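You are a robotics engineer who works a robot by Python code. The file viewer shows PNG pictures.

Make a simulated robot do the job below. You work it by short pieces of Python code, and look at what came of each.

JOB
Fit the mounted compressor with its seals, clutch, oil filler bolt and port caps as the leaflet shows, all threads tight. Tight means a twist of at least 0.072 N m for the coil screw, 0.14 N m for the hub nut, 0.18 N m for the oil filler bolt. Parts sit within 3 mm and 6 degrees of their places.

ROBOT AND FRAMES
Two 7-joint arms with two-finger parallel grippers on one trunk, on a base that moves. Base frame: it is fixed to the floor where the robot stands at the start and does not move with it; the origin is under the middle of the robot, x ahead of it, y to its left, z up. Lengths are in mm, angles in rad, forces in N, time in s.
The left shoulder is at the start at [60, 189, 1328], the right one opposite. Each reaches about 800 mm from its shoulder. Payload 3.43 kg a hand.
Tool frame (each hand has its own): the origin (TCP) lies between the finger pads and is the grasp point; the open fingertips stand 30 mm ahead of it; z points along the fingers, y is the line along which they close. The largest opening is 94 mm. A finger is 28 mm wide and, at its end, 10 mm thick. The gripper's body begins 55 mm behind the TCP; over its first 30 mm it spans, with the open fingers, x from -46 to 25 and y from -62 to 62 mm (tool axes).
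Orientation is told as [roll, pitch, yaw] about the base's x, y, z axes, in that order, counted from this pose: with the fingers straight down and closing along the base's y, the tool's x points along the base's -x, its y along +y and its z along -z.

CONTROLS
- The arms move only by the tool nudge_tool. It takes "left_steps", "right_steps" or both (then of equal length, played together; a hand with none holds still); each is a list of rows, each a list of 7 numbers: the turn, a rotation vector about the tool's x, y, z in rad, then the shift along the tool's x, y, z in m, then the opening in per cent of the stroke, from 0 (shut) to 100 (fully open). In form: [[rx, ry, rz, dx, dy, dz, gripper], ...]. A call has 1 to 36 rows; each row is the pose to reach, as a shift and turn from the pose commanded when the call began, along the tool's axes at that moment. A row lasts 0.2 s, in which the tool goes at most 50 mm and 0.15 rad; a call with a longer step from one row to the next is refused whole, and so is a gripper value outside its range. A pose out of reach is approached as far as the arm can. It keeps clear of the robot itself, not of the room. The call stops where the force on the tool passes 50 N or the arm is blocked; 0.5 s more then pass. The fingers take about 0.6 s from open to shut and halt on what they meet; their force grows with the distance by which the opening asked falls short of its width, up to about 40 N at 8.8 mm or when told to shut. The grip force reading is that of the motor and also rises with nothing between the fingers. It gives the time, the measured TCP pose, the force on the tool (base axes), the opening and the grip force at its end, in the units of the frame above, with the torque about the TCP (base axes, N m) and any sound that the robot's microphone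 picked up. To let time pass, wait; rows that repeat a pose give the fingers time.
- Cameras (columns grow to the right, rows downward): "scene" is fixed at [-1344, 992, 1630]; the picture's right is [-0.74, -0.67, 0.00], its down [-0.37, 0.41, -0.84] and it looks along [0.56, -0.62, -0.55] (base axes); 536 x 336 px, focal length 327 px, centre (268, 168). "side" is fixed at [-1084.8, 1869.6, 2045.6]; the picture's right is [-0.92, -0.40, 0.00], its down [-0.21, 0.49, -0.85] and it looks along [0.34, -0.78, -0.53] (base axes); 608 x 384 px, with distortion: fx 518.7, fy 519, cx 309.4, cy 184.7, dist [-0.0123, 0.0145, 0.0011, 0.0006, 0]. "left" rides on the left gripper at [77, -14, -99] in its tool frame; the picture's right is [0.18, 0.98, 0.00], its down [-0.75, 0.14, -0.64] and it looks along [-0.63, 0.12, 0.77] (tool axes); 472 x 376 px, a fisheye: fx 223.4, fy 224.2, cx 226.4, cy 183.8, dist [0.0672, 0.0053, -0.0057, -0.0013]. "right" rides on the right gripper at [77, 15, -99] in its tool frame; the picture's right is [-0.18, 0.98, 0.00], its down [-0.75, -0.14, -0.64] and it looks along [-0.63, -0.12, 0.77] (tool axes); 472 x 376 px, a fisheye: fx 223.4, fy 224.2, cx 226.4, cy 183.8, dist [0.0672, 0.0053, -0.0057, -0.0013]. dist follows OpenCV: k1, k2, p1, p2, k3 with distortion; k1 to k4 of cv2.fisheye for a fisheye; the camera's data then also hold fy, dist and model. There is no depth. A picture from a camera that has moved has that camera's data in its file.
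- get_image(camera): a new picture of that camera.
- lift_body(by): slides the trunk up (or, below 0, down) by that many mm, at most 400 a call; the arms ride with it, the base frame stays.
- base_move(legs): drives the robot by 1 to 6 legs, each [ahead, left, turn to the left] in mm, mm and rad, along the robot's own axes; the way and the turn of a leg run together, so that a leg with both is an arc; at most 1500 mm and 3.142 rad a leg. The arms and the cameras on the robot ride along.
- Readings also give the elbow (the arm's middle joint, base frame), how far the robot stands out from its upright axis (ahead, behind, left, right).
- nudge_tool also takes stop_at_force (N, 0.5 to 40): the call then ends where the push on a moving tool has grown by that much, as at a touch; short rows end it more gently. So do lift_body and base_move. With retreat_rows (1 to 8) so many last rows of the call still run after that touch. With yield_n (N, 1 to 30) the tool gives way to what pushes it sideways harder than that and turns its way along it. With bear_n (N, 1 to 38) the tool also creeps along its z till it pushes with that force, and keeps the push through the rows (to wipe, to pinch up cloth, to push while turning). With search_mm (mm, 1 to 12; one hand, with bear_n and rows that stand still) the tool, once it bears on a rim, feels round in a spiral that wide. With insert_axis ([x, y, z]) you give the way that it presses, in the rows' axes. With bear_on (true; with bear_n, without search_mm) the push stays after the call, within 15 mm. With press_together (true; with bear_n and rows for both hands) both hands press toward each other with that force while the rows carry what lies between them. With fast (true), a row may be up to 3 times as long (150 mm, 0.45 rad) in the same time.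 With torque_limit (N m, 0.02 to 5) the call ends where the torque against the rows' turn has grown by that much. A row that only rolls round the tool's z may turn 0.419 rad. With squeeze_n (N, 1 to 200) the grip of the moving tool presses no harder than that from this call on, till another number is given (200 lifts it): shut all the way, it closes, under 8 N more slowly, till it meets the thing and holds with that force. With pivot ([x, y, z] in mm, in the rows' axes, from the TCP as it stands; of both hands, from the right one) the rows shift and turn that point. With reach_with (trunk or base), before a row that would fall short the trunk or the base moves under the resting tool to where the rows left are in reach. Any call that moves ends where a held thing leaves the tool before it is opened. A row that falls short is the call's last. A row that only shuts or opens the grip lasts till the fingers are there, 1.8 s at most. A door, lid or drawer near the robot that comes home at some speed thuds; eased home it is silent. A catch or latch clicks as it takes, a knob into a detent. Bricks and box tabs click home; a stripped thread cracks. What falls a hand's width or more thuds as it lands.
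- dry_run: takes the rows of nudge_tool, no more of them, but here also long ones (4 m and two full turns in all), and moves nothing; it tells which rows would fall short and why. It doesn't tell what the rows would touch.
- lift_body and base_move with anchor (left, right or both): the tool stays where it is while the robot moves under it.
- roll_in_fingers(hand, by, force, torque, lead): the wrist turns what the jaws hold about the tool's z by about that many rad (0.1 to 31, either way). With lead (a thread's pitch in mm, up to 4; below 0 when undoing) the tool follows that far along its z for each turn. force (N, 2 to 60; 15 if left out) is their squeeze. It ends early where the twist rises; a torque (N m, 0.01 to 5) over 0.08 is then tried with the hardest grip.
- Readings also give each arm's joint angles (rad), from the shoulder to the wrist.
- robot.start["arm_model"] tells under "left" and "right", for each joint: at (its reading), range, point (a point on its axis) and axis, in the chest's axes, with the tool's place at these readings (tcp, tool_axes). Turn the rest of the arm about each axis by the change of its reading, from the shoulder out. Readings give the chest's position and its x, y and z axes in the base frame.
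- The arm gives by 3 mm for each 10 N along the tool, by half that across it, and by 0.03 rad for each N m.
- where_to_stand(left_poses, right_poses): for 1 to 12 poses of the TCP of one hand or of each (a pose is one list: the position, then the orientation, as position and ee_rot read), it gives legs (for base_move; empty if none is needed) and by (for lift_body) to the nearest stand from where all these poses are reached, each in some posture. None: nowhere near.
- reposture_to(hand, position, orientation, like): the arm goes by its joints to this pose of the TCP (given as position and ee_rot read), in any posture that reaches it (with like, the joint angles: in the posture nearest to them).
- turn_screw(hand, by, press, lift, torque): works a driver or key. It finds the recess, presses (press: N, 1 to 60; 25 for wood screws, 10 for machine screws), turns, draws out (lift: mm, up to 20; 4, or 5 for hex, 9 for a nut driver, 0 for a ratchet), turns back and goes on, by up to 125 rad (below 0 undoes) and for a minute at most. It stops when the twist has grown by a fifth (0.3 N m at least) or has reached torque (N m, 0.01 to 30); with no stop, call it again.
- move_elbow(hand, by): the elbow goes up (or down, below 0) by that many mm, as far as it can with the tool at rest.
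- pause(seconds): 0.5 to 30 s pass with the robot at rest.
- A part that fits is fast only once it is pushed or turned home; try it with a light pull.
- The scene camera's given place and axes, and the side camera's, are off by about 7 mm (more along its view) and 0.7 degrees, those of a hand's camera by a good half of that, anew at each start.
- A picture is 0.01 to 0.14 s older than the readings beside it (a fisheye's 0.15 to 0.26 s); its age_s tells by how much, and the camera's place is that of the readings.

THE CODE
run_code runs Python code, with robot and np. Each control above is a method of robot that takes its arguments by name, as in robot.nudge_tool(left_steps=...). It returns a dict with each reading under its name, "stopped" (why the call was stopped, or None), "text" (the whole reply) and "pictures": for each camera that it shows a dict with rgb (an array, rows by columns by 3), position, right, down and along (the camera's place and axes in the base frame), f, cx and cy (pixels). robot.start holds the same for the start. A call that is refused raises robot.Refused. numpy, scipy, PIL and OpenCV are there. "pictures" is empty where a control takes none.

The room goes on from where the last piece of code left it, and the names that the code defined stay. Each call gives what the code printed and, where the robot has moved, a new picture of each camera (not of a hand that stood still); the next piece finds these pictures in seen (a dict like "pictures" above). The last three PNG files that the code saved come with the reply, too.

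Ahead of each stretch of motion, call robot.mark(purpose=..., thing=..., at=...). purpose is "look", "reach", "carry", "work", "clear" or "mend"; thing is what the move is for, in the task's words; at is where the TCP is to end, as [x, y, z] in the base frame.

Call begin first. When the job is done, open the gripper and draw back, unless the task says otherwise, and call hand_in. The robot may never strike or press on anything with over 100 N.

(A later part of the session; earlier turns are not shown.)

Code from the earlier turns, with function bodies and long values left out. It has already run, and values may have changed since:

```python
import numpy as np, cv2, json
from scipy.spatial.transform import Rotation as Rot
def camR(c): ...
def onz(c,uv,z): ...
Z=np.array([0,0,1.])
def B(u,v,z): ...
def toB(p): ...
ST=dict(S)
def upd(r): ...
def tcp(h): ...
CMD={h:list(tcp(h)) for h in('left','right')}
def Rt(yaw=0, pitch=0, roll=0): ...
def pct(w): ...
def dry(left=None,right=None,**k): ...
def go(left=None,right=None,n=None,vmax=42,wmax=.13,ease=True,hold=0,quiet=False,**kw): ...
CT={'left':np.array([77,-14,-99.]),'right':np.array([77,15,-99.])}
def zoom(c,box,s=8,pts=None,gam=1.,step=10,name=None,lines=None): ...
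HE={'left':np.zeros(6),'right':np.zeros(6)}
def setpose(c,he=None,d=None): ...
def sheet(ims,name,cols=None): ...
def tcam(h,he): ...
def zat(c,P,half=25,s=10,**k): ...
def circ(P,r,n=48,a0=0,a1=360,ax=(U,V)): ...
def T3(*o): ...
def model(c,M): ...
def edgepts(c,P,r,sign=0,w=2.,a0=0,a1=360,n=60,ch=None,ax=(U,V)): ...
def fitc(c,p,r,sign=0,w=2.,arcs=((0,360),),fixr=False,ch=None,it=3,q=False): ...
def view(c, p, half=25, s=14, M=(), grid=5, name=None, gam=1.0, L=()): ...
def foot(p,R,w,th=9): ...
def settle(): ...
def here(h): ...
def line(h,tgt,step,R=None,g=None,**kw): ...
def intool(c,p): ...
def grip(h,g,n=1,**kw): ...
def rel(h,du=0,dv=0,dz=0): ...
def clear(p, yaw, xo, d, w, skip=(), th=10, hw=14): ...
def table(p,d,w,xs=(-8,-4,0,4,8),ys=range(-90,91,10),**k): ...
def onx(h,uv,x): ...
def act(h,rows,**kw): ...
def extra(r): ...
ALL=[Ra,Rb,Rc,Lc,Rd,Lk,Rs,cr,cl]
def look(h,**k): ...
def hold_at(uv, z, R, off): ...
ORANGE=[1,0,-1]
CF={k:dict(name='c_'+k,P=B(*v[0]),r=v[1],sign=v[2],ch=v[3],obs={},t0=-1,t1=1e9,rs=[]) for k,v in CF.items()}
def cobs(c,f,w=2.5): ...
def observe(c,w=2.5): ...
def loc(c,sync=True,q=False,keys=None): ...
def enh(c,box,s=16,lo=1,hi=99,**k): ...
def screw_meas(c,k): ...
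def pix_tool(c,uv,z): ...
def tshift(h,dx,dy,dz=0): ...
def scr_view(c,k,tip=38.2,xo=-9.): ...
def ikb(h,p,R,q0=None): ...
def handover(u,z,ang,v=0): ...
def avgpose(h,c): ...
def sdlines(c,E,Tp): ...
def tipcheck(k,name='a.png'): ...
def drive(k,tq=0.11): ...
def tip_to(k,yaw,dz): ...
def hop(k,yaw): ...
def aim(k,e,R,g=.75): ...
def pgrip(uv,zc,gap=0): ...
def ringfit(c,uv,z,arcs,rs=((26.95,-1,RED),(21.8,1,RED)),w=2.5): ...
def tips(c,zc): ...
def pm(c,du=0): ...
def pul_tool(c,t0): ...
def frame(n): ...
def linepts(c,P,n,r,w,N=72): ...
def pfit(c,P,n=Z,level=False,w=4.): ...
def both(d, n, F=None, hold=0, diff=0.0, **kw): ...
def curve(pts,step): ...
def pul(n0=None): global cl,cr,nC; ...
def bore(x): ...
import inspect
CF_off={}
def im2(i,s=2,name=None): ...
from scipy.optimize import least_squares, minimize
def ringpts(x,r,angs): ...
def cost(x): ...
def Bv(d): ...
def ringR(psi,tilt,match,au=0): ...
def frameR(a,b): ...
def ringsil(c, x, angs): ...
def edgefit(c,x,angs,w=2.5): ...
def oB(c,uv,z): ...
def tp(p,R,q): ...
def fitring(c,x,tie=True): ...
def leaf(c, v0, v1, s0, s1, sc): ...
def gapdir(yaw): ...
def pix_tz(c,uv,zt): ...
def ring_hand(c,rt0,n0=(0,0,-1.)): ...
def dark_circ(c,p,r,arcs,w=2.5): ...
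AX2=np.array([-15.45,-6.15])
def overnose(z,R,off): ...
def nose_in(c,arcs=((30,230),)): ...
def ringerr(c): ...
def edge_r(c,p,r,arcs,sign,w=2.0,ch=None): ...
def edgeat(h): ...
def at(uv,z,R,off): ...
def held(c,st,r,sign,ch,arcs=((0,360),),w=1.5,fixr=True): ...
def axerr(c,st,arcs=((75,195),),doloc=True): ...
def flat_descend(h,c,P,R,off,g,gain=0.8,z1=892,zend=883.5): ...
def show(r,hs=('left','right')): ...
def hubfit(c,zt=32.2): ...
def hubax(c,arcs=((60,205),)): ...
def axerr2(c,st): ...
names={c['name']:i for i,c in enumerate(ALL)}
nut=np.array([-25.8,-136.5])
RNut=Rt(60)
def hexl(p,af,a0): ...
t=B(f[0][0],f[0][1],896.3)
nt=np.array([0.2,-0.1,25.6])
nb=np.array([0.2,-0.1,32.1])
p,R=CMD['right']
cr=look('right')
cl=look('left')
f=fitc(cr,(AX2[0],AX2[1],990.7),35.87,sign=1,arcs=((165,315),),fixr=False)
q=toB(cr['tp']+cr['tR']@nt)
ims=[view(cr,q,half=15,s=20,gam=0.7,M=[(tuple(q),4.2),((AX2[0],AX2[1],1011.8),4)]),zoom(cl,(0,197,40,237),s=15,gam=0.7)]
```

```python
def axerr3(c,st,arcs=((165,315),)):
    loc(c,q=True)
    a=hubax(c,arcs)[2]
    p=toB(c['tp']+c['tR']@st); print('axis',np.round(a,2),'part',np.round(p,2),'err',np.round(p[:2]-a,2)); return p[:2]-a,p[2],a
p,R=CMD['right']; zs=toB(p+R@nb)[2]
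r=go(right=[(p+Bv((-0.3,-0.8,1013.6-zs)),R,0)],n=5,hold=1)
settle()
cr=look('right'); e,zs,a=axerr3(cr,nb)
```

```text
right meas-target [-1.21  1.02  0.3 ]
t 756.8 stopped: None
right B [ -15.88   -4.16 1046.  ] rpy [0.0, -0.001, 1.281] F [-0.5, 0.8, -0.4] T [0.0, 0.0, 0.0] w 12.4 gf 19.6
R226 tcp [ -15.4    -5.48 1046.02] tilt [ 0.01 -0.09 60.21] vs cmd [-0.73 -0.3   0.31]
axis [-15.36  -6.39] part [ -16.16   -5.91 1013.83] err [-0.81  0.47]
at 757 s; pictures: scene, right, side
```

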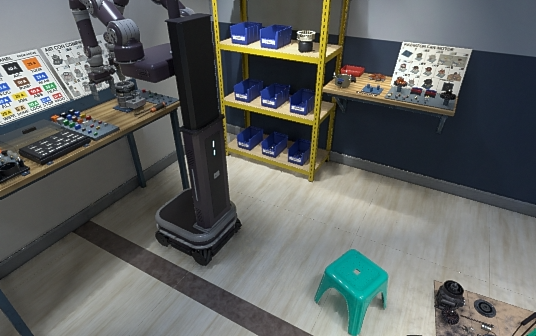

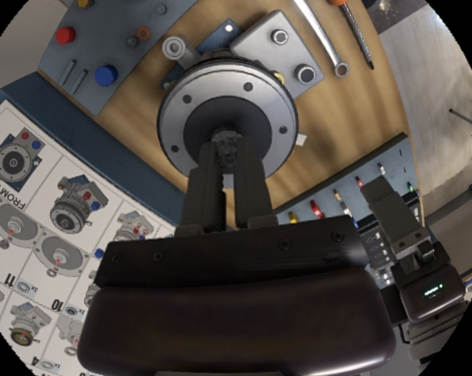

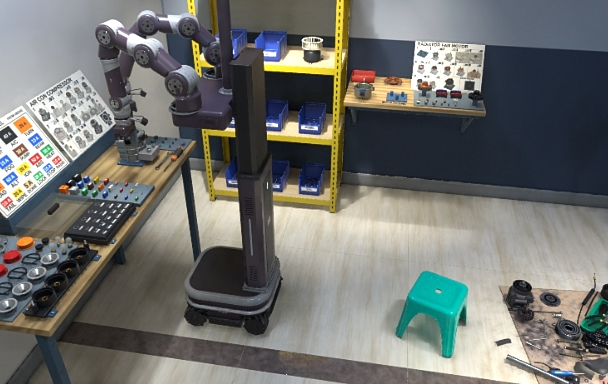

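```python
p,R=CMD['right']
r=go(right=[(p+Bv((0.7,-0.4,-0.8)),R,0),(p+Bv((0.7,-0.4,-9)),R,0)],n=10,ease=False,stop_at_force=4)
settle()
cr=look('right'); cl=look('left'); e,zs,a=axerr3(cr,nb); print(ST['right_mean force'],ST['right_torque'])
q=toB(cr['tp']+cr['tR']@nt)
ims=[view(cr,q,half=15,s=20,gam=0.6,M=[(tuple(q),4.2),((a[0],a[1],1011.8),4)]),zoom(cl,(0,190,40,230),s=15,gam=0.7)]
sheet(ims,'a.png',cols=2)
```

```text
t 759.8 stopped: stopped in row 10 (right hand): the force on the tool changed by as much as was asked; the commanded pose now lies on the row's line, as far along as the tool got
right B [ -15.59   -4.64 1040.4 ] rpy [0.0, -0.001, 1.281] F [-0.6, -0.3, -0.4] T [0.04, 0.06, -0.02] w 12.4 gf 19.5
R227 tcp [ -15.31   -4.97 1039.1 ] tilt [ 0.04 -0.23 60.16] vs cmd [ 0.28 -0.33 -1.3 ]
L228 tcp [-100.93  178.54 1021.99] tilt [-0.05 -0.    0.06] vs cmd [-0.28  0.45  0.01]
axis [-15.44  -6.55] part [ -15.6    -5.86 1008.01] err [-0.16  0.69]
[-1.63, 0.18, -0.53] [0.02, 0.03, 0.01]
at 760 s; pictures: scene, right, side, a.png
```

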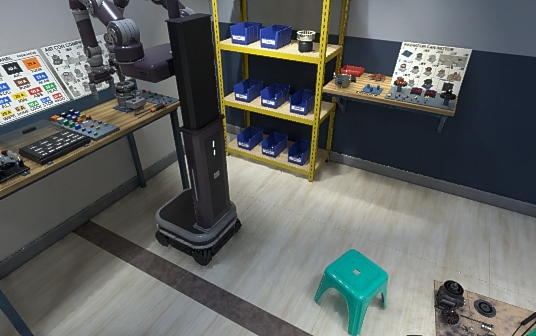

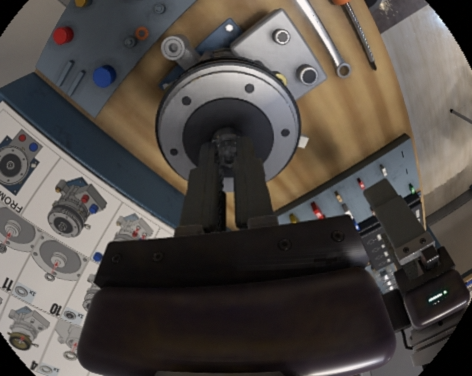

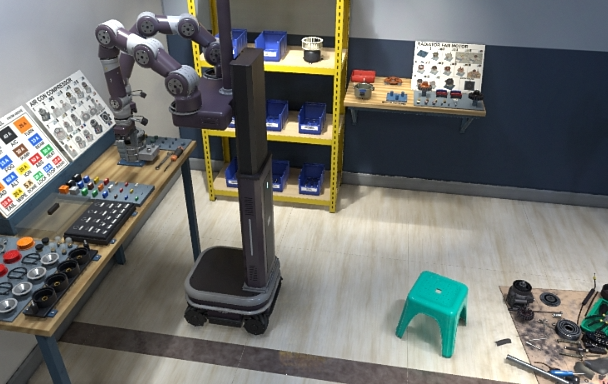

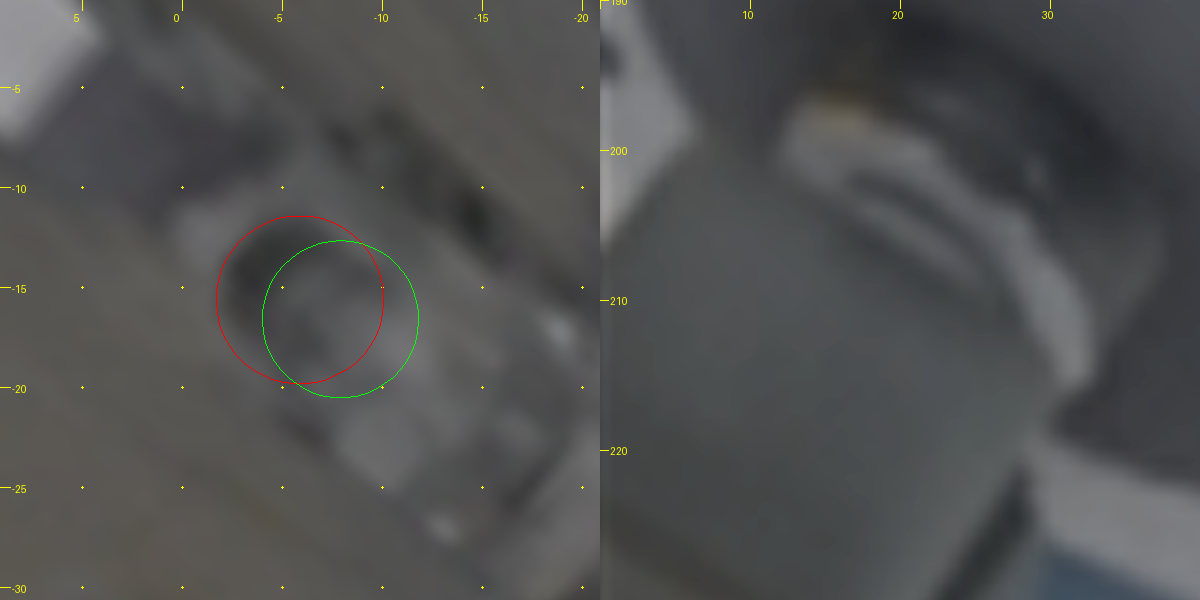

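```python
robot.mark(purpose='work',thing='hub nut',at=list(CMD['right'][0]-Z*4))
r=upd(robot.roll_in_fingers(hand='right',by=26,force=20,torque=0.21,lead=1.25))
r=r if isinstance(r,dict) else ST
print(r['text'])
```

```text
time: 825.4
left_position: [396.2, 366.2, 1022.0]
left_ee_rot: [0.001, -0.002, 0.232]
left_ft_force: [-0.2, -0.4, -0.5]
left_mean force: [-0.05, -0.03, 0.12]
left_torque: [-0.05, 0.01, 0.0]
left_grip_width: 94.0
left_grip_force: 0.1
left_joint angles: [-0.086, 0.894, 0.079, 2.222, 0.007, -0.058, 0.089]
left_elbow: [371.5, 363.3, 1502.1]
right_position: [519.1, 205.5, 1036.5]
right_ee_rot: [0.001, 0.004, -1.875]
right_ft_force: [0.4, -0.4, -0.2]
right_mean force: [-0.13, -0.1, 0.13]
right_torque: [0.01, 0.02, 0.0]
right_grip_width: 21.3
right_grip_force: 0.0
right_joint angles: [-0.415, 0.707, 0.586, 1.396, 0.005, 0.447, 2.51]
right_elbow: [400.0, 114.3, 1473.5]
trunk travel left (down, up): [-912.0, 78.0]
robot x, y, heading: [86.1, 127.3, 0.222]
stands out: [518.0, 263.0, 263.0, 275.0]
chest position: [87.1, 128.6, 1339.5]
chest axes: [[0.9752, 0.2213, -0.002], [-0.2213, 0.9752, -0.0005], [0.0018, 0.0009, 1.0]]
stops so far: 1, the hardest at 63 N
fingers rolled: 21.991
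strokes: 8
at 825 s; pictures: scene, right, side
```

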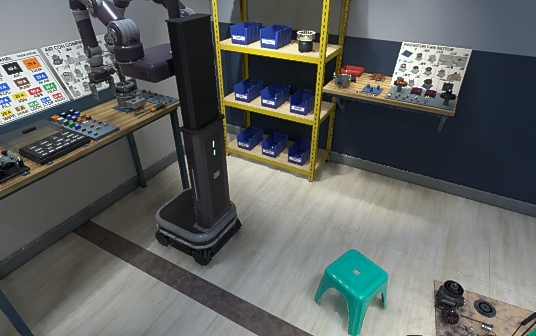

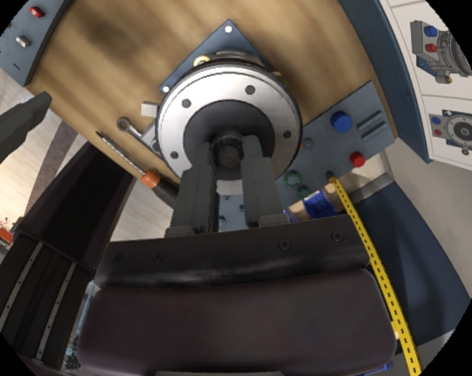

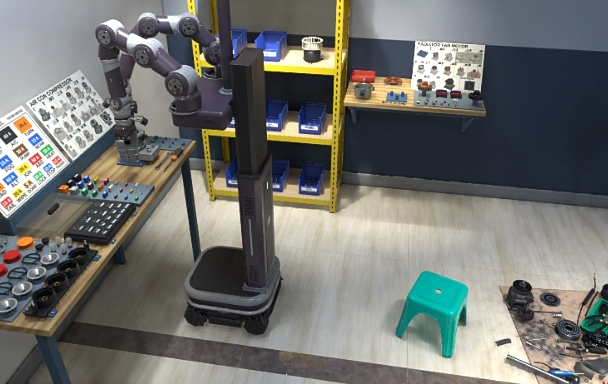

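```python
print(r.get('stopped'))
CMD['right']=list(tcp('right'))
cr=look('right'); cl=look('left'); loc(cr)
a=hubax(cr,((-15,135),))[2]; print(a, toB(cr['tp']))
ims=[view(cr,(a[0],a[1],1011),half=15,s=20,gam=0.55,M=[((a[0],a[1],1011.8),4)]),zoom(cl,(0,190,40,230),s=15,gam=0.7)]
sheet(ims,'a.png',cols=2)
def holes(c,azs):
    out=[]
    for az in azs:
        h=fitc(c,(a[0]+45.1*np.cos(np.radians(az)),a[1]+45.1*np.sin(np.radians(az)),990),3.1,sign=1,w=2.5,q=True)
        out.append(round(np.degrees(np.arctan2(h[0][1]-a[1],h[0][0]-a[0])),1))
    return out
print(holes(cr,(-30,30,90,150)))
```

```text
None
R229 tcp [ -16.28   -6.67 1035.7 ] tilt [   0.03    0.29 -120.67] vs cmd [ 1.37 -1.09 -0.8 ]
L230 tcp [-100.65  178.1  1021.99] tilt [-0.02  0.01  0.06] vs cmd [ 0.28 -0.44 -0.01]
loc: too few ['psL']
[-15.63  -6.21] [ -16.28   -6.67 1035.7 ]
[np.float64(-29.2), np.float64(31.0), np.float64(91.2), np.float64(150.8)]
at 825 s; pictures: a.png
```

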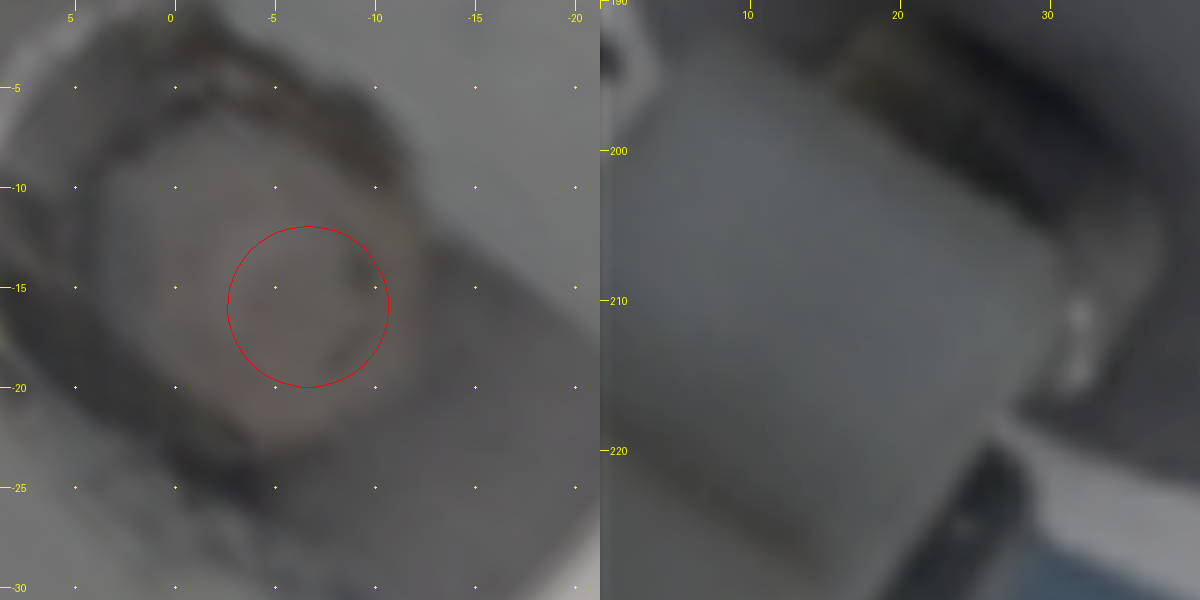

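```python
r=robot.roll_in_fingers(hand='right',by=7,force=20,torque=0.21,lead=1.25); upd(r)
print(r['stopped']); print('\n'.join(l for l in r['text'].split('\n') if not l.startswith('left')))
```

```text
the twist at the wrist rose to the torque asked for
time: 860.3
right_position: [521.1, 206.0, 1036.4]
right_ee_rot: [0.001, -0.005, 0.925]
right_ft_force: [-0.1, -0.2, 0.0]
right_mean force: [-0.27, 0.27, -0.39]
right_torque: [0.01, -0.01, -0.01]
right_grip_width: 21.2
right_grip_force: 0.1
right_joint angles: [-0.417, 0.71, 0.586, 1.391, 0.002, 0.45, -0.288]
right_elbow: [398.7, 116.2, 1468.8]
trunk travel left (down, up): [-912.0, 78.0]
robot x, y, heading: [86.1, 127.3, 0.222]
stands out: [495.0, 263.0, 263.0, 275.0]
chest position: [87.1, 128.6, 1339.5]
chest axes: [[0.9752, 0.2213, -0.002], [-0.2213, 0.9752, -0.0005], [0.0018, 0.0009, 1.0]]
stops so far: 1, the hardest at 63 N
fingers rolled: 3.211
strokes: 5
stopped: the twist at the wrist rose to the torque asked for
at 860 s; pictures: scene, right, side
```

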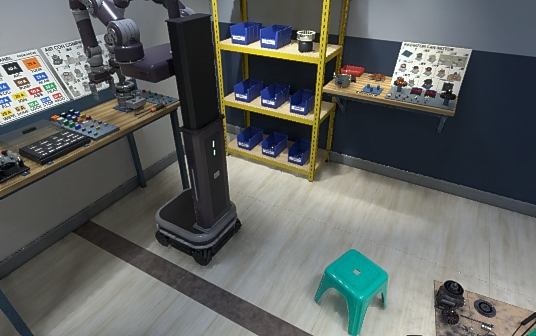

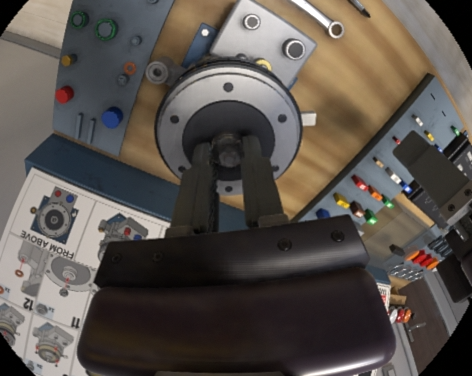

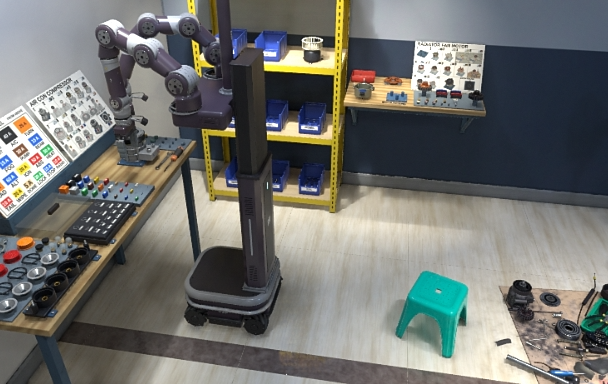

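```python
CMD['right']=list(tcp('right'))
cr=look('right'); loc(cr)
print(toB(cr['tp']))
zoom(cr,(370,110,472,330),s=5,gam=0.55,name='a.png')
c3=ALL[names['L203']]
zoom(c3,(0,0,90,120),s=9,gam=0.6,name='b.png')
c45=ALL[names['R145']]
zoom(c45,(270,120,410,300),s=6,gam=0.55,name='c.png')
for uv in [(110,241),(349,215),(94,283),(369,266)]:
    print(uv,[np.round(pix_tz(c45,uv,z),1) for z in(-55,-70)])
```

```text
R231 tcp [ -15.24   -6.02 1036.2 ] tilt [ 0.06 -0.01 39.7 ] vs cmd [ 0.36 -0.45 -0.2 ]
loc ['portL', 'portR', 'psR', 'spring', 'cu', 'oS'] d [-0.22 -0.11  0.21] px 0.04 tcp [ -15.46   -6.13 1036.41]
[ -15.46   -6.13 1036.41]
(110, 241) [array([ 23.4, -46.3, -55. ]), array([ 42.3, -27.9, -70. ])]
(349, 215) [array([ 22.4,  47.3, -55. ]), array([ 41.7,  37.1, -70. ])]
(94, 283) [array([-16.6, -85.3, -55. ]), array([ 14.6, -54.9, -70. ])]
(369, 266) [array([-24.2,  70.1, -55. ]), array([  9.3,  52.9, -70. ])]
at 860 s; pictures: a.png, b.png, c.png
```

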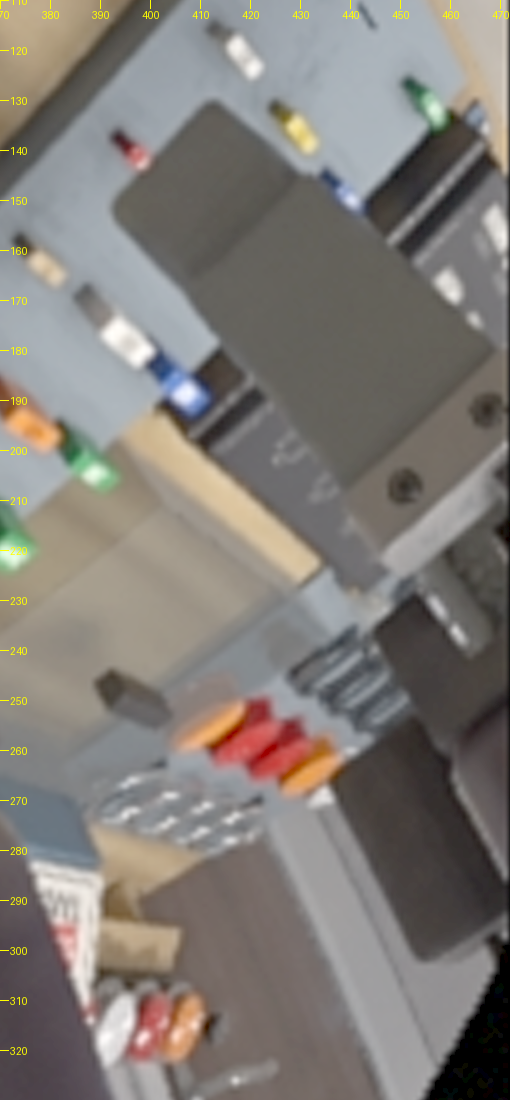

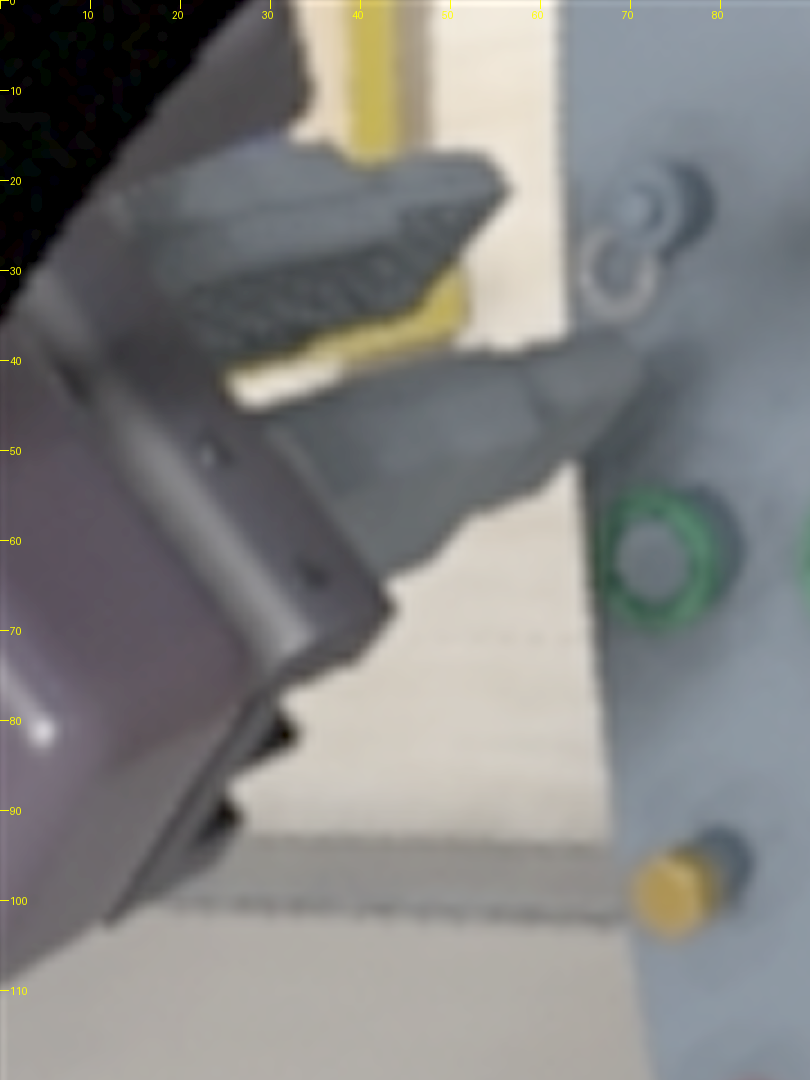

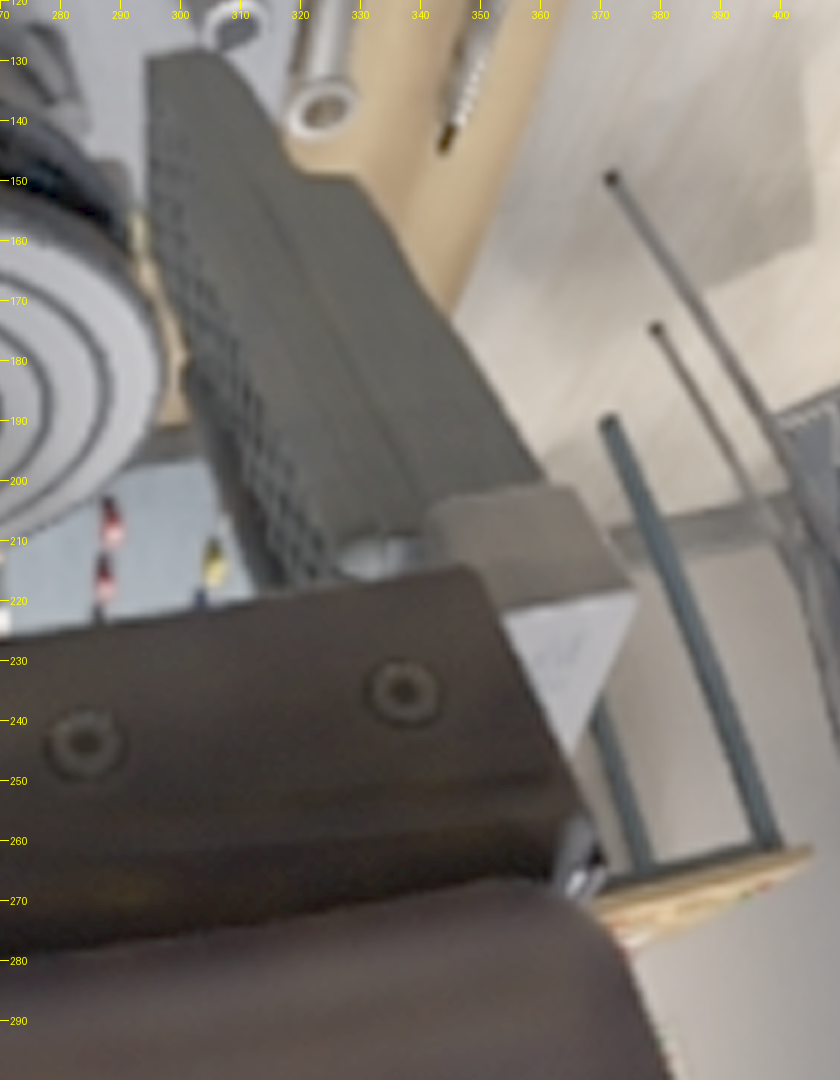

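```python
def pix_plane(c,uv,tp,tR,ax,val):
    o=tR.T@(np.array(c['position'])-tp)
    q=tR.T@(np.ravel(onz(c,uv,np.array(c['position'])[2]-60))-tp)
    d=q-o; return np.round(o+d*(val-o[ax])/d[ax],1)
cl=look('left')
for uv,yv in [((410,130),-56),((392,152),-56),((429,145),-57),((407,167),-57),((469,180),-61),((439,210),-61),((446,222),-62)]:
    print(uv,pix_plane(cr,uv,cl['tp'],cl['tR'],1,yv))
for uv,yv in [((444,237),-47),((436,263),-47),((455,302),-47),((453,254),-47)]:
    print(' body',uv,pix_plane(cr,uv,cl['tp'],cl['tR'],1,yv))
for uv in [(294.5,130),(306,129),(319,149),(329,150),(361,201),(365,201),(376,218),(342,203),(326,211)]:
    print(uv,[pix_plane(c45,uv,c45['tp'],c45['tR'],0,xv) for xv in(14,17)])
names={c['name']:i for i,c in enumerate(ALL)}
ims=[view(ALL[names[n]],(-14.5,-90.3,907),half=20,s=12,gam=0.8) for n in('R145','R209','R224','R231','R95','L205')]
sheet(ims,'a.png',cols=3)
```

```text
L232 tcp [-100.65  178.1  1021.99] tilt [-0.02  0.01  0.06] vs cmd [0. 0. 0.]
(410, 130) [ 11.4 -56.   31.3]
(392, 152) [-14.2 -56.   29.1]
(429, 145) [ 12.  -57.    4.6]
(407, 167) [-13.5 -57.    5. ]
(469, 180) [ 13.3 -61.  -42.7]
(439, 210) [-15.6 -61.  -43.8]
(446, 222) [-16.5 -62.  -54.3]
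 body (444, 237) [-24.4 -47.  -56.5]
 body (436, 263) [-38.8 -47.  -68.6]
 body (455, 302) [-39.4 -47.  -98.9]
 body (453, 254) [-25.4 -47.  -70.5]
(294.5, 130) [array([14. , 46.7, 27.6]), array([17. , 45.4, 22. ])]
(306, 129) [array([14. , 54.5, 26.9]), array([17. , 52.8, 21.4])]
(319, 149) [array([14. , 54.7,  1.5]), array([17., 53., -3.])]
(329, 150) [array([14. , 60. , -0.8]), array([17. , 58.1, -5.2])]
(361, 201) [array([ 14. ,  60.1, -42.1]), array([ 17. ,  58.2, -44.7])]
(365, 201) [array([ 14. ,  61.9, -42.5]), array([ 17. ,  59.9, -45.1])]
(376, 218) [array([ 14. ,  62.4, -52.5]), array([ 17. ,  60.4, -54.7])]
(342, 203) [array([ 14. ,  51.3, -41.4]), array([ 17. ,  49.7, -44. ])]
(326, 211) [array([ 14. ,  42.9, -44.3]), array([ 17. ,  41.7, -46.8])]
at 860 s; pictures: a.png
```

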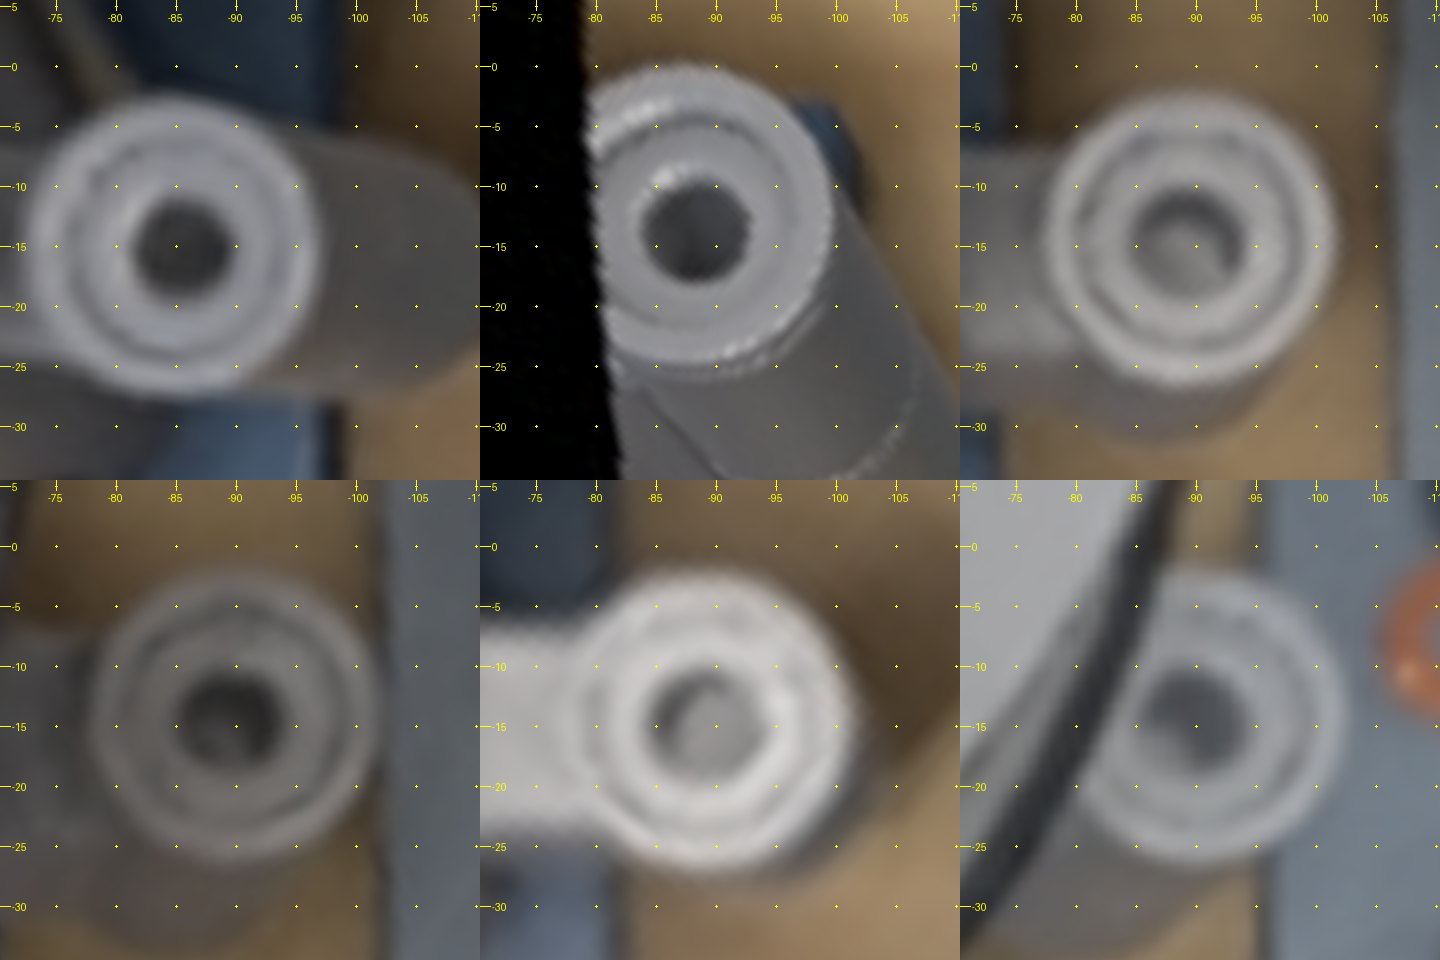

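```python
p,R=CMD['right']
robot.mark(purpose='clear',thing='hub nut',at=list(p+Z*18))
r=go(right=[(p+Z*18,R,pct(24))],n=3,quiet=True)
cr=look('right',sync=False); cl=look('left')
ims=[view(cr,(AX2[0],AX2[1],1011),half=15,s=20,gam=0.6),zoom(cl,(0,190,40,230),s=15,gam=0.7)]
sheet(ims,'a.png',cols=2)
cu=np.array([11.3,-133.6]); RC=Rt(-10)
robot.mark(purpose='reach',thing='copper washer',at=list(at(cu,885.5,RC,(-6,0))))
RW=[(B(-5,-100,1048),Rt(18),pct(24)),(at(cu+np.array([0,-5]),985,RC,(-6,0)),RC,pct(24)),(at(cu,903,RC,(-6,0)),RC,pct(24))]
r=go(right=RW,n=14,hold=1)
settle()
cr=look('right'); loc(cr)
f=fitc(cr,(cu[0],cu[1],856.5),8.1,sign=-1,ch=ORANGE); print(intool(cr,f[0]))
view(cr,(cu[0]+6,cu[1],856.5),half=22,s=18,name='b.png',gam=0.7)
```

```text
R233 tcp [ -15.99   -5.38 1054.14] tilt [ 0.05 -0.04 39.72] vs cmd [-0.53  0.75 -0.27]
L234 tcp [-100.65  178.09 1021.88] tilt [-0.03  0.01  0.06] vs cmd [-0.   -0.01 -0.1 ]
right meas-target [-1.16 -0.38 -0.4 ]
t 864.5 stopped: None
right B [   4.23 -132.94  902.6 ] rpy [0.0, -0.005, 0.055] F [0.1, 0.3, 0.5] T [-0.02, 0.05, -0.02] w 24.5 gf 0.1
Traceback (most recent call last):
  File "code191", line 12, in <module>
    cr=look('right'); loc(cr)
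  File "code53", line 5, in look
    c=_look(h,**k);ALL.append(c);return c
  File "code38", line 3, in look
    c=snap(h,n);NP[0]+=1;c['n']=NP[0];reg(c,h,h[0].upper()+str(NP[0]),ST[h+'_grip_width'])
                                      ~~~^^^^^^^^^^^^^^^^^^^^^^^^^^^^^^^^^^^^^^^^^^^^^^^^^
  File "code14", line 11, in reg
    c['rawR']=Rot.from_matrix(camR(c)@RC[h].T).as_matrix();c['rawp']=c['position']-c['rawR']@CT[h];c['d']=np.zeros(6)
                                      ~~^^^
IndexError: only integers, slices (`:`), ellipsis (`...`), numpy.newaxis (`None`) and integer or boolean arrays are valid indices
at 865 s; pictures: scene, right, side, a.png
```

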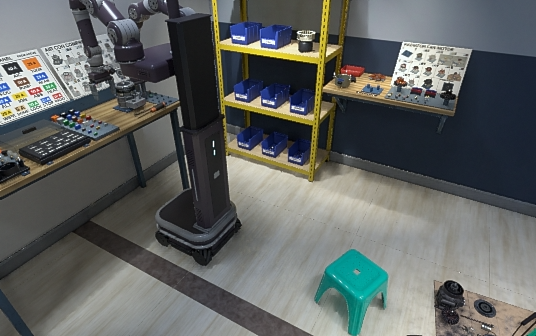

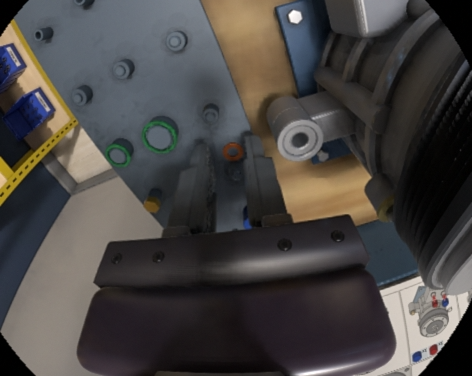

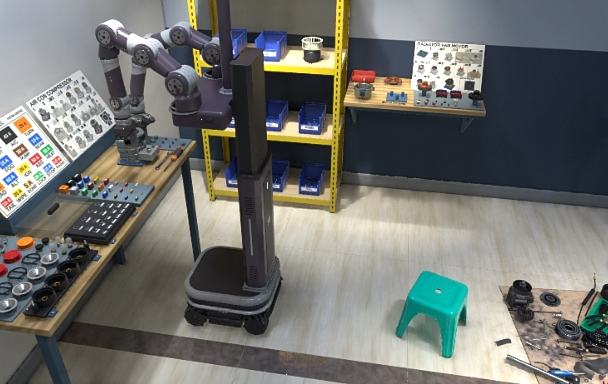

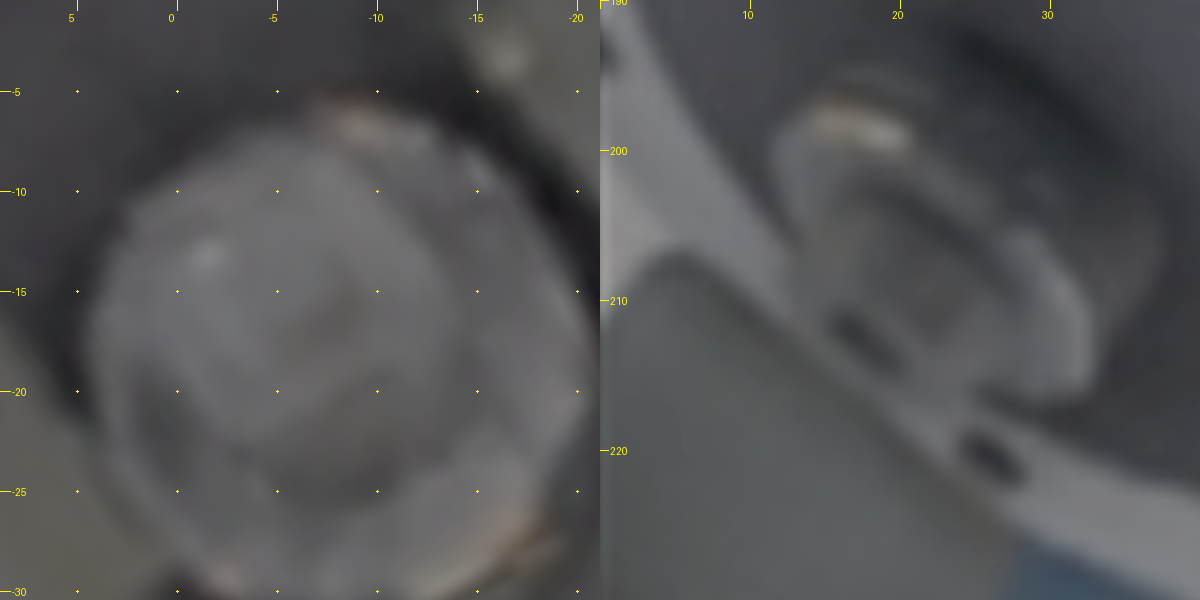

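```python
RCu=RC
c=ALL[-2]; print(c['name'],type(c['all']), len(c['all']) if hasattr(c['all'],'__len__') else None)
a0=c['all'][0] if isinstance(c['all'],list) else c['all']
print(type(a0), a0.keys() if isinstance(a0,dict) else getattr(a0,'shape',None))
import types
def gl(code):
    s=set(code.co_names)
    for k in code.co_consts:
        if isinstance(k,types.CodeType): s|=gl(k)
    return s
used={}
for n,fn in list(globals().items()):
    if isinstance(fn,types.FunctionType) and fn.__code__.co_filename.startswith('code') and int(fn.__code__.co_filename[4:])<101:
        for g_ in gl(fn.__code__):
            if g_ in globals() and not isinstance(globals()[g_],(types.ModuleType,)): used.setdefault(g_,[]).append(n)
mine='L G A E O I x r f d p R RS SR RP RQ RG RN RH RW LW LP PH PUP hub wa nut cu st nt nb at held holes leaf names ims angs g w m a e t q c cost use best res tp pl pr Rl Rr hS pS x0 RC AX2 AXL WARM P P7 red rt gd l1 l2 yS p0 R0 pc sh1 sh2 zs hp ht hc oB Bv im2 overnose show'.split()
print({k:used[k] for k in mine if k in used})
print(HE if 'HE' in globals() else None, CT)
```

```text
R233 <class 'list'> 3
<class 'numpy.ndarray'> (3,)
{'x': ['ik', 'BA', 'fitc', 'cobs', 'loc', 'pfit'], 'RC': ['toolcam', 'reg', 'setpose', 'gmask', 'tcam'], 'R0': ['camat', 'toolcam', 'tcam'], 'show': ['go', 'grip', 'act', 'drive', 'both']}
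{'left': array([-0.29,  3.25,  4.4 , -0.  ,  0.  , -0.01]), 'right': array([ 8.41, -1.02, -5.08, -0.  , -0.  , -0.  ])} {'left': array([ 77., -14., -99.]), 'right': array([ 77.,  15., -99.])}
at 865 s; pictures: none, as the robot has not moved
```

```python
R0=np.diag([-1.,1,-1])
import copy
def ortho(M):
    u_,s_,v_=np.linalg.svd(M); return u_@v_
nom={'right':np.array([[-0.18,0.98,0],[-0.75,-0.14,-0.64],[-0.63,-0.12,0.77]]).T,'left':np.array([[0.18,0.98,0],[-0.75,0.14,-0.64],[-0.63,0.12,0.77]]).T}
RC={h:ortho(nom[h]) for h in nom}
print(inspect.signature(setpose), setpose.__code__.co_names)
for h,nm in (('right','R231'),('left','L232')):
    c=ALL[names[nm]]
    def resid(v):
        RC[h]=ortho(nom[h])@Rot.from_rotvec(v).as_matrix()
        k=dict(c); setpose(k) if len(inspect.signature(setpose).parameters)==1 else setpose(k,k['d'])
        return (camR(k)-camR(c)).ravel()
    s_=least_squares(resid,np.zeros(3)); resid(s_.x)
    print(h,s_.x,np.abs(s_.fun).max()); print(np.round(RC[h].T,4))
for nm in ('R209','L205','R151'):
    c=ALL[names[nm]]; k=dict(c); setpose(k) if len(inspect.signature(setpose).parameters)==1 else setpose(k,k['d'])
    print(nm,np.abs(camR(k)-camR(c)).max(),np.abs(np.array(k['position'])-c['position']).max())
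```

```text
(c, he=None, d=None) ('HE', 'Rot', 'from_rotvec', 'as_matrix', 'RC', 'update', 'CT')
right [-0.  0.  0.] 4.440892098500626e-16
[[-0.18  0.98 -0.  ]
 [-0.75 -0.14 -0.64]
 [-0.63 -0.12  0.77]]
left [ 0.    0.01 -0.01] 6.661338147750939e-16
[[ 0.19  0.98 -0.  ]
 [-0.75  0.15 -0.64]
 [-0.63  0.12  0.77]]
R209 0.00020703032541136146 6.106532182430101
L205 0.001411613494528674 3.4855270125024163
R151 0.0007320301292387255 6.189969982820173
at 865 s; pictures: none, as the robot has not moved
```

```python
for h,nm in (('right','R231'),('left','L232')):
    c=ALL[names[nm]]
    def resid(v):
        RC[h]=ortho(nom[h])@Rot.from_rotvec(v).as_matrix()
        k=dict(c); setpose(k,d=k['d'])
        return (camR(k)-camR(c)).ravel()
    s_=least_squares(resid,np.zeros(3)); resid(s_.x)
    print(h,s_.x*1000,np.abs(s_.fun).max())
for nm in ('R209','L205','R151'):
    c=ALL[names[nm]]; k=dict(c); setpose(k,d=k['d'])
    print(nm,np.abs(camR(k)-camR(c)).max(),np.abs(np.array(k['position'])-c['position']).max())
cr=look('right'); loc(cr)
f=fitc(cr,(cu[0],cu[1],856.5),8.1,sign=-1,ch=ORANGE); print(intool(cr,f[0]))
view(cr,(cu[0]+6,cu[1],856.5),half=22,s=18,name='b.png',gam=0.7)
view(cr,(-14.5,-89.5,908.5),half=18,s=22,name='a.png',gam=0.9)
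```

```text
right [-1.91 -0.28  1.74] 2.3831433493270993e-09
left [-1.91  0.28 -1.74] 2.055808523415692e-09
R209 2.3715772679011593e-09 0.0
L205 2.0540202871899282e-09 0.0
R151 2.3886747024803867e-09 0.0
R236 tcp [   2.98 -132.94  901.6 ] tilt [ -0.07  -0.21 -10.11] vs cmd [-2.41 -0.38 -1.4 ]
loc ['psR', 'oS'] d [ 0.91 -0.99  0.36] px 0.09 tcp [   3.89 -133.93  901.96]
circle [  11.   -133.39  856.5 ] r 7.98 n 72 mad 0.09
[-6.73  1.84 45.48]
at 865 s; pictures: b.png, a.png
```

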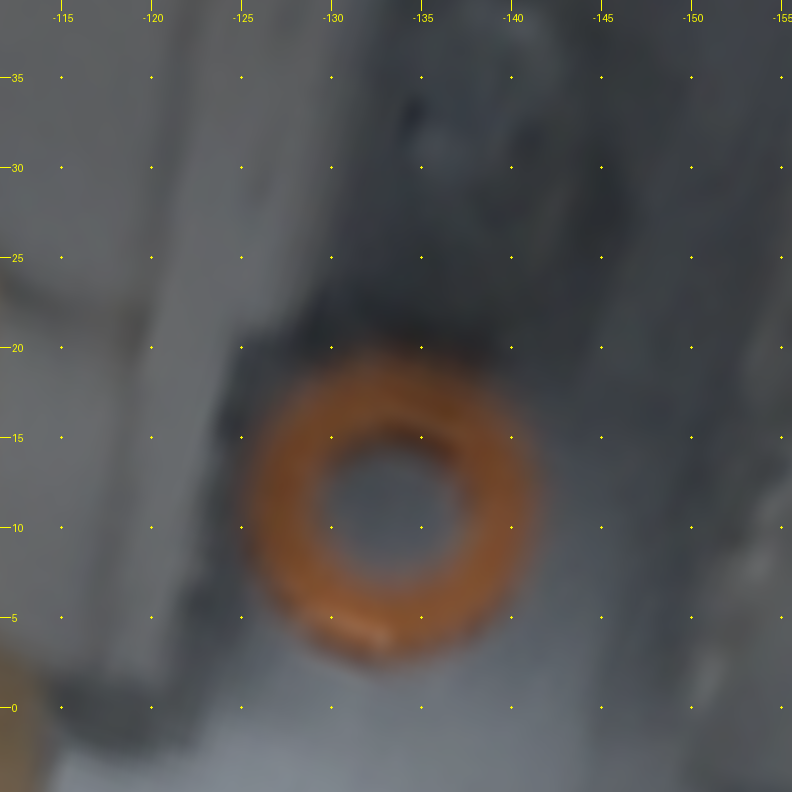

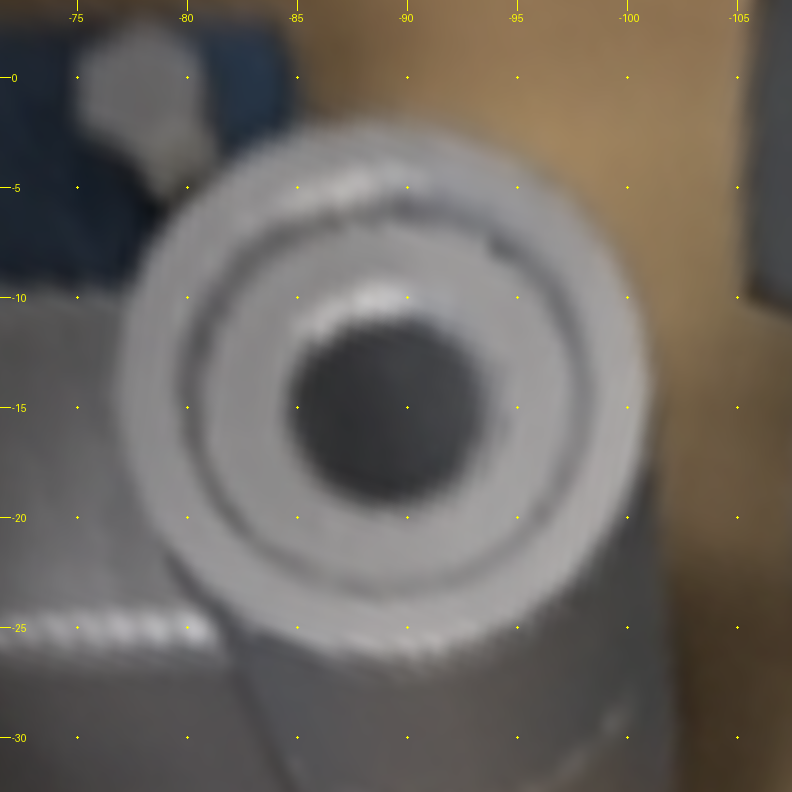

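```python
cu=f[0]
cr=flat_descend('right',cr,cu,RCu,(-6.3,0),pct(23),gain=0.7,z1=893)
f=fitc(cr,(cu[0],cu[1],toB(cr['tp'])[2]-29.0),8,sign=-1,ch=ORANGE); ct=intool(cr,f[0]); print(ct,ST['right_mean force'])
```

```text
t 868.6 stopped: stopped in row 9 (right hand): the force on the tool changed by as much as was asked; the commanded pose now lies on the row's line, as far along as the tool got
right B [   5.03 -131.28  885.8 ] rpy [0.0, -0.004, 0.055] F [0.2, 0.1, -0.3] T [-0.02, -0.01, 0.0] w 23.2 gf 0.0
R237 tcp [   5.31 -131.85  885.99] tilt [ -0.16  -0.11 -10.21] vs cmd [ 0.28 -0.57  0.19]
circle [  10.28 -133.16  856.99] r 7.96 n 72 mad 0.08
[-5.06 -0.33 29.01] [-0.36, 0.21, 0.01]
at 869 s; pictures: scene, right, side
```

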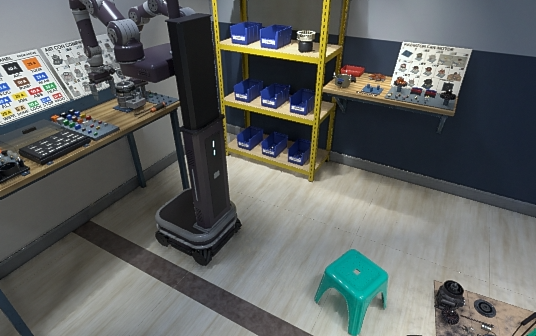

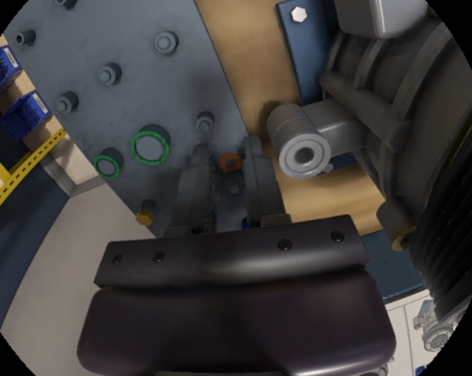

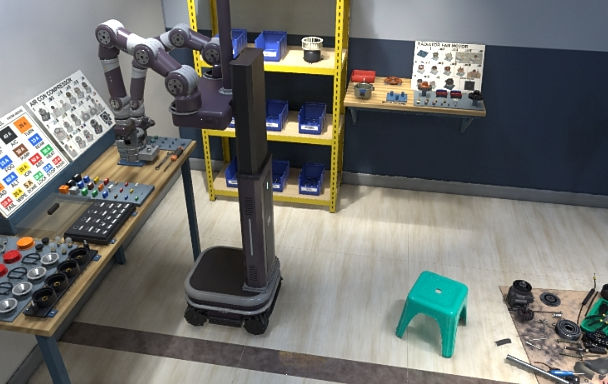

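```python
r=act('right',[[0,0,0,0.3e-3,-0.3e-3,0.15e-3,pct(23)],[0,0,0,0.3e-3,-0.3e-3,0.15e-3,0]],squeeze_n=7)
print(ST['right_grip_width'],ST['right_grip_force'])
CF_off['cu']=CF.pop('cu')
oil=np.array([-14.3,-89.1]); RO=Rt(80); ct=np.array([-5.3,0,29.2])
def overoil(z,R,off): return B(oil[0],oil[1],z)-R@np.array(off,float)
p,R=CMD['right']
RW=[(p+Z*22+R[:,0]*1.5,R,0),(B(2,-140,945),Rt(25),0),(B(-10,-130,954),Rt(68),0),(overoil(919,RO,ct),RO,0)]
dry(right=RW,n=17)
```

```text
t 870.6 stopped: None
right B [   4.83 -130.82  886.2 ] rpy [-0.001, 0.001, 0.053] F [0.8, 0.7, 0.2] T [-0.03, 0.05, -0.02] w 14.4 gf 8.7
  > stops so far: 1, the hardest at 63 N
14.4 8.7
17 rows; every row is in reach
at 871 s; pictures: scene, right, side
```

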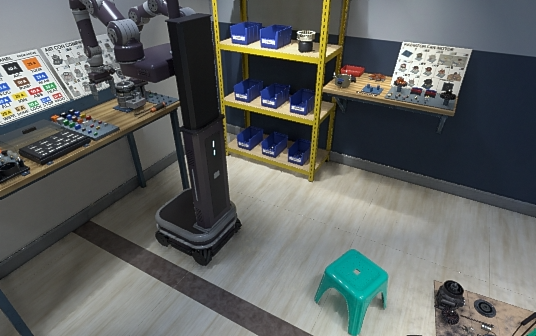

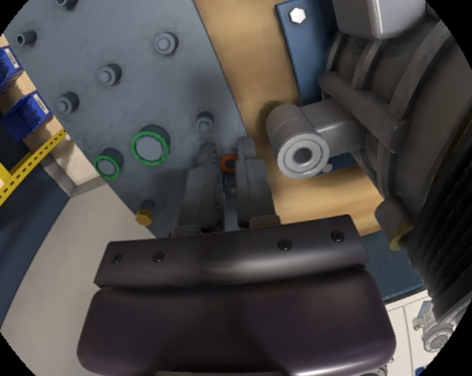

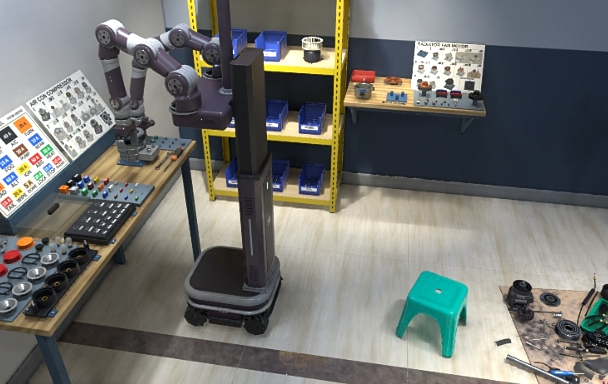

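```python
robot.mark(purpose='carry',thing='copper washer',at=list(overoil(909,RO,ct)))
r=go(right=RW,n=17,hold=2,squeeze_n=12)
settle()
cr=look('right'); loc(cr)
print(held(cr,ct,4.1,1,ORANGE,fixr=False), held(cr,ct,8,-1,ORANGE,arcs=((-50,20),(200,320)),fixr=False))
q=toB(cr['tp']+cr['tR']@ct); print(q)
view(cr,(oil[0],oil[1],908.5),half=20,s=20,name='a.png',gam=0.7,M=[((oil[0],oil[1],908.5),12),((oil[0],oil[1],908.5),8.7),(tuple(q),8)])
```

```text
right meas-target [0.64 0.46 0.2 ]
t 874.6 stopped: None
right B [-14.58 -93.86 948.4 ] rpy [0.005, -0.004, 1.627] F [-0.4, -0.2, 0.4] T [0.0, 0.01, -0.02] w 14.3 gf 11.7
R238 tcp [-14.55 -94.67 948.2 ] tilt [ 0.15 -0.18 79.96] vs cmd [ 0.67 -0.35  0.  ]
loc ['portR', 'psR', 'spring'] d [-0.58 -0.54 -0.15] px 0.09 tcp [-15.13 -95.21 948.05]
circle [-13.85 -89.33 918.86] r 3.81 n 72 mad 0.10
circle [-14.13 -90.33 918.86] r 7.46 n 38 mad 0.20
[-5.93 -0.31 29.2 ] [-4.9  -0.21 29.2 ]
[-14.27 -89.9  918.86]
at 875 s; pictures: scene, right, side, a.png
```

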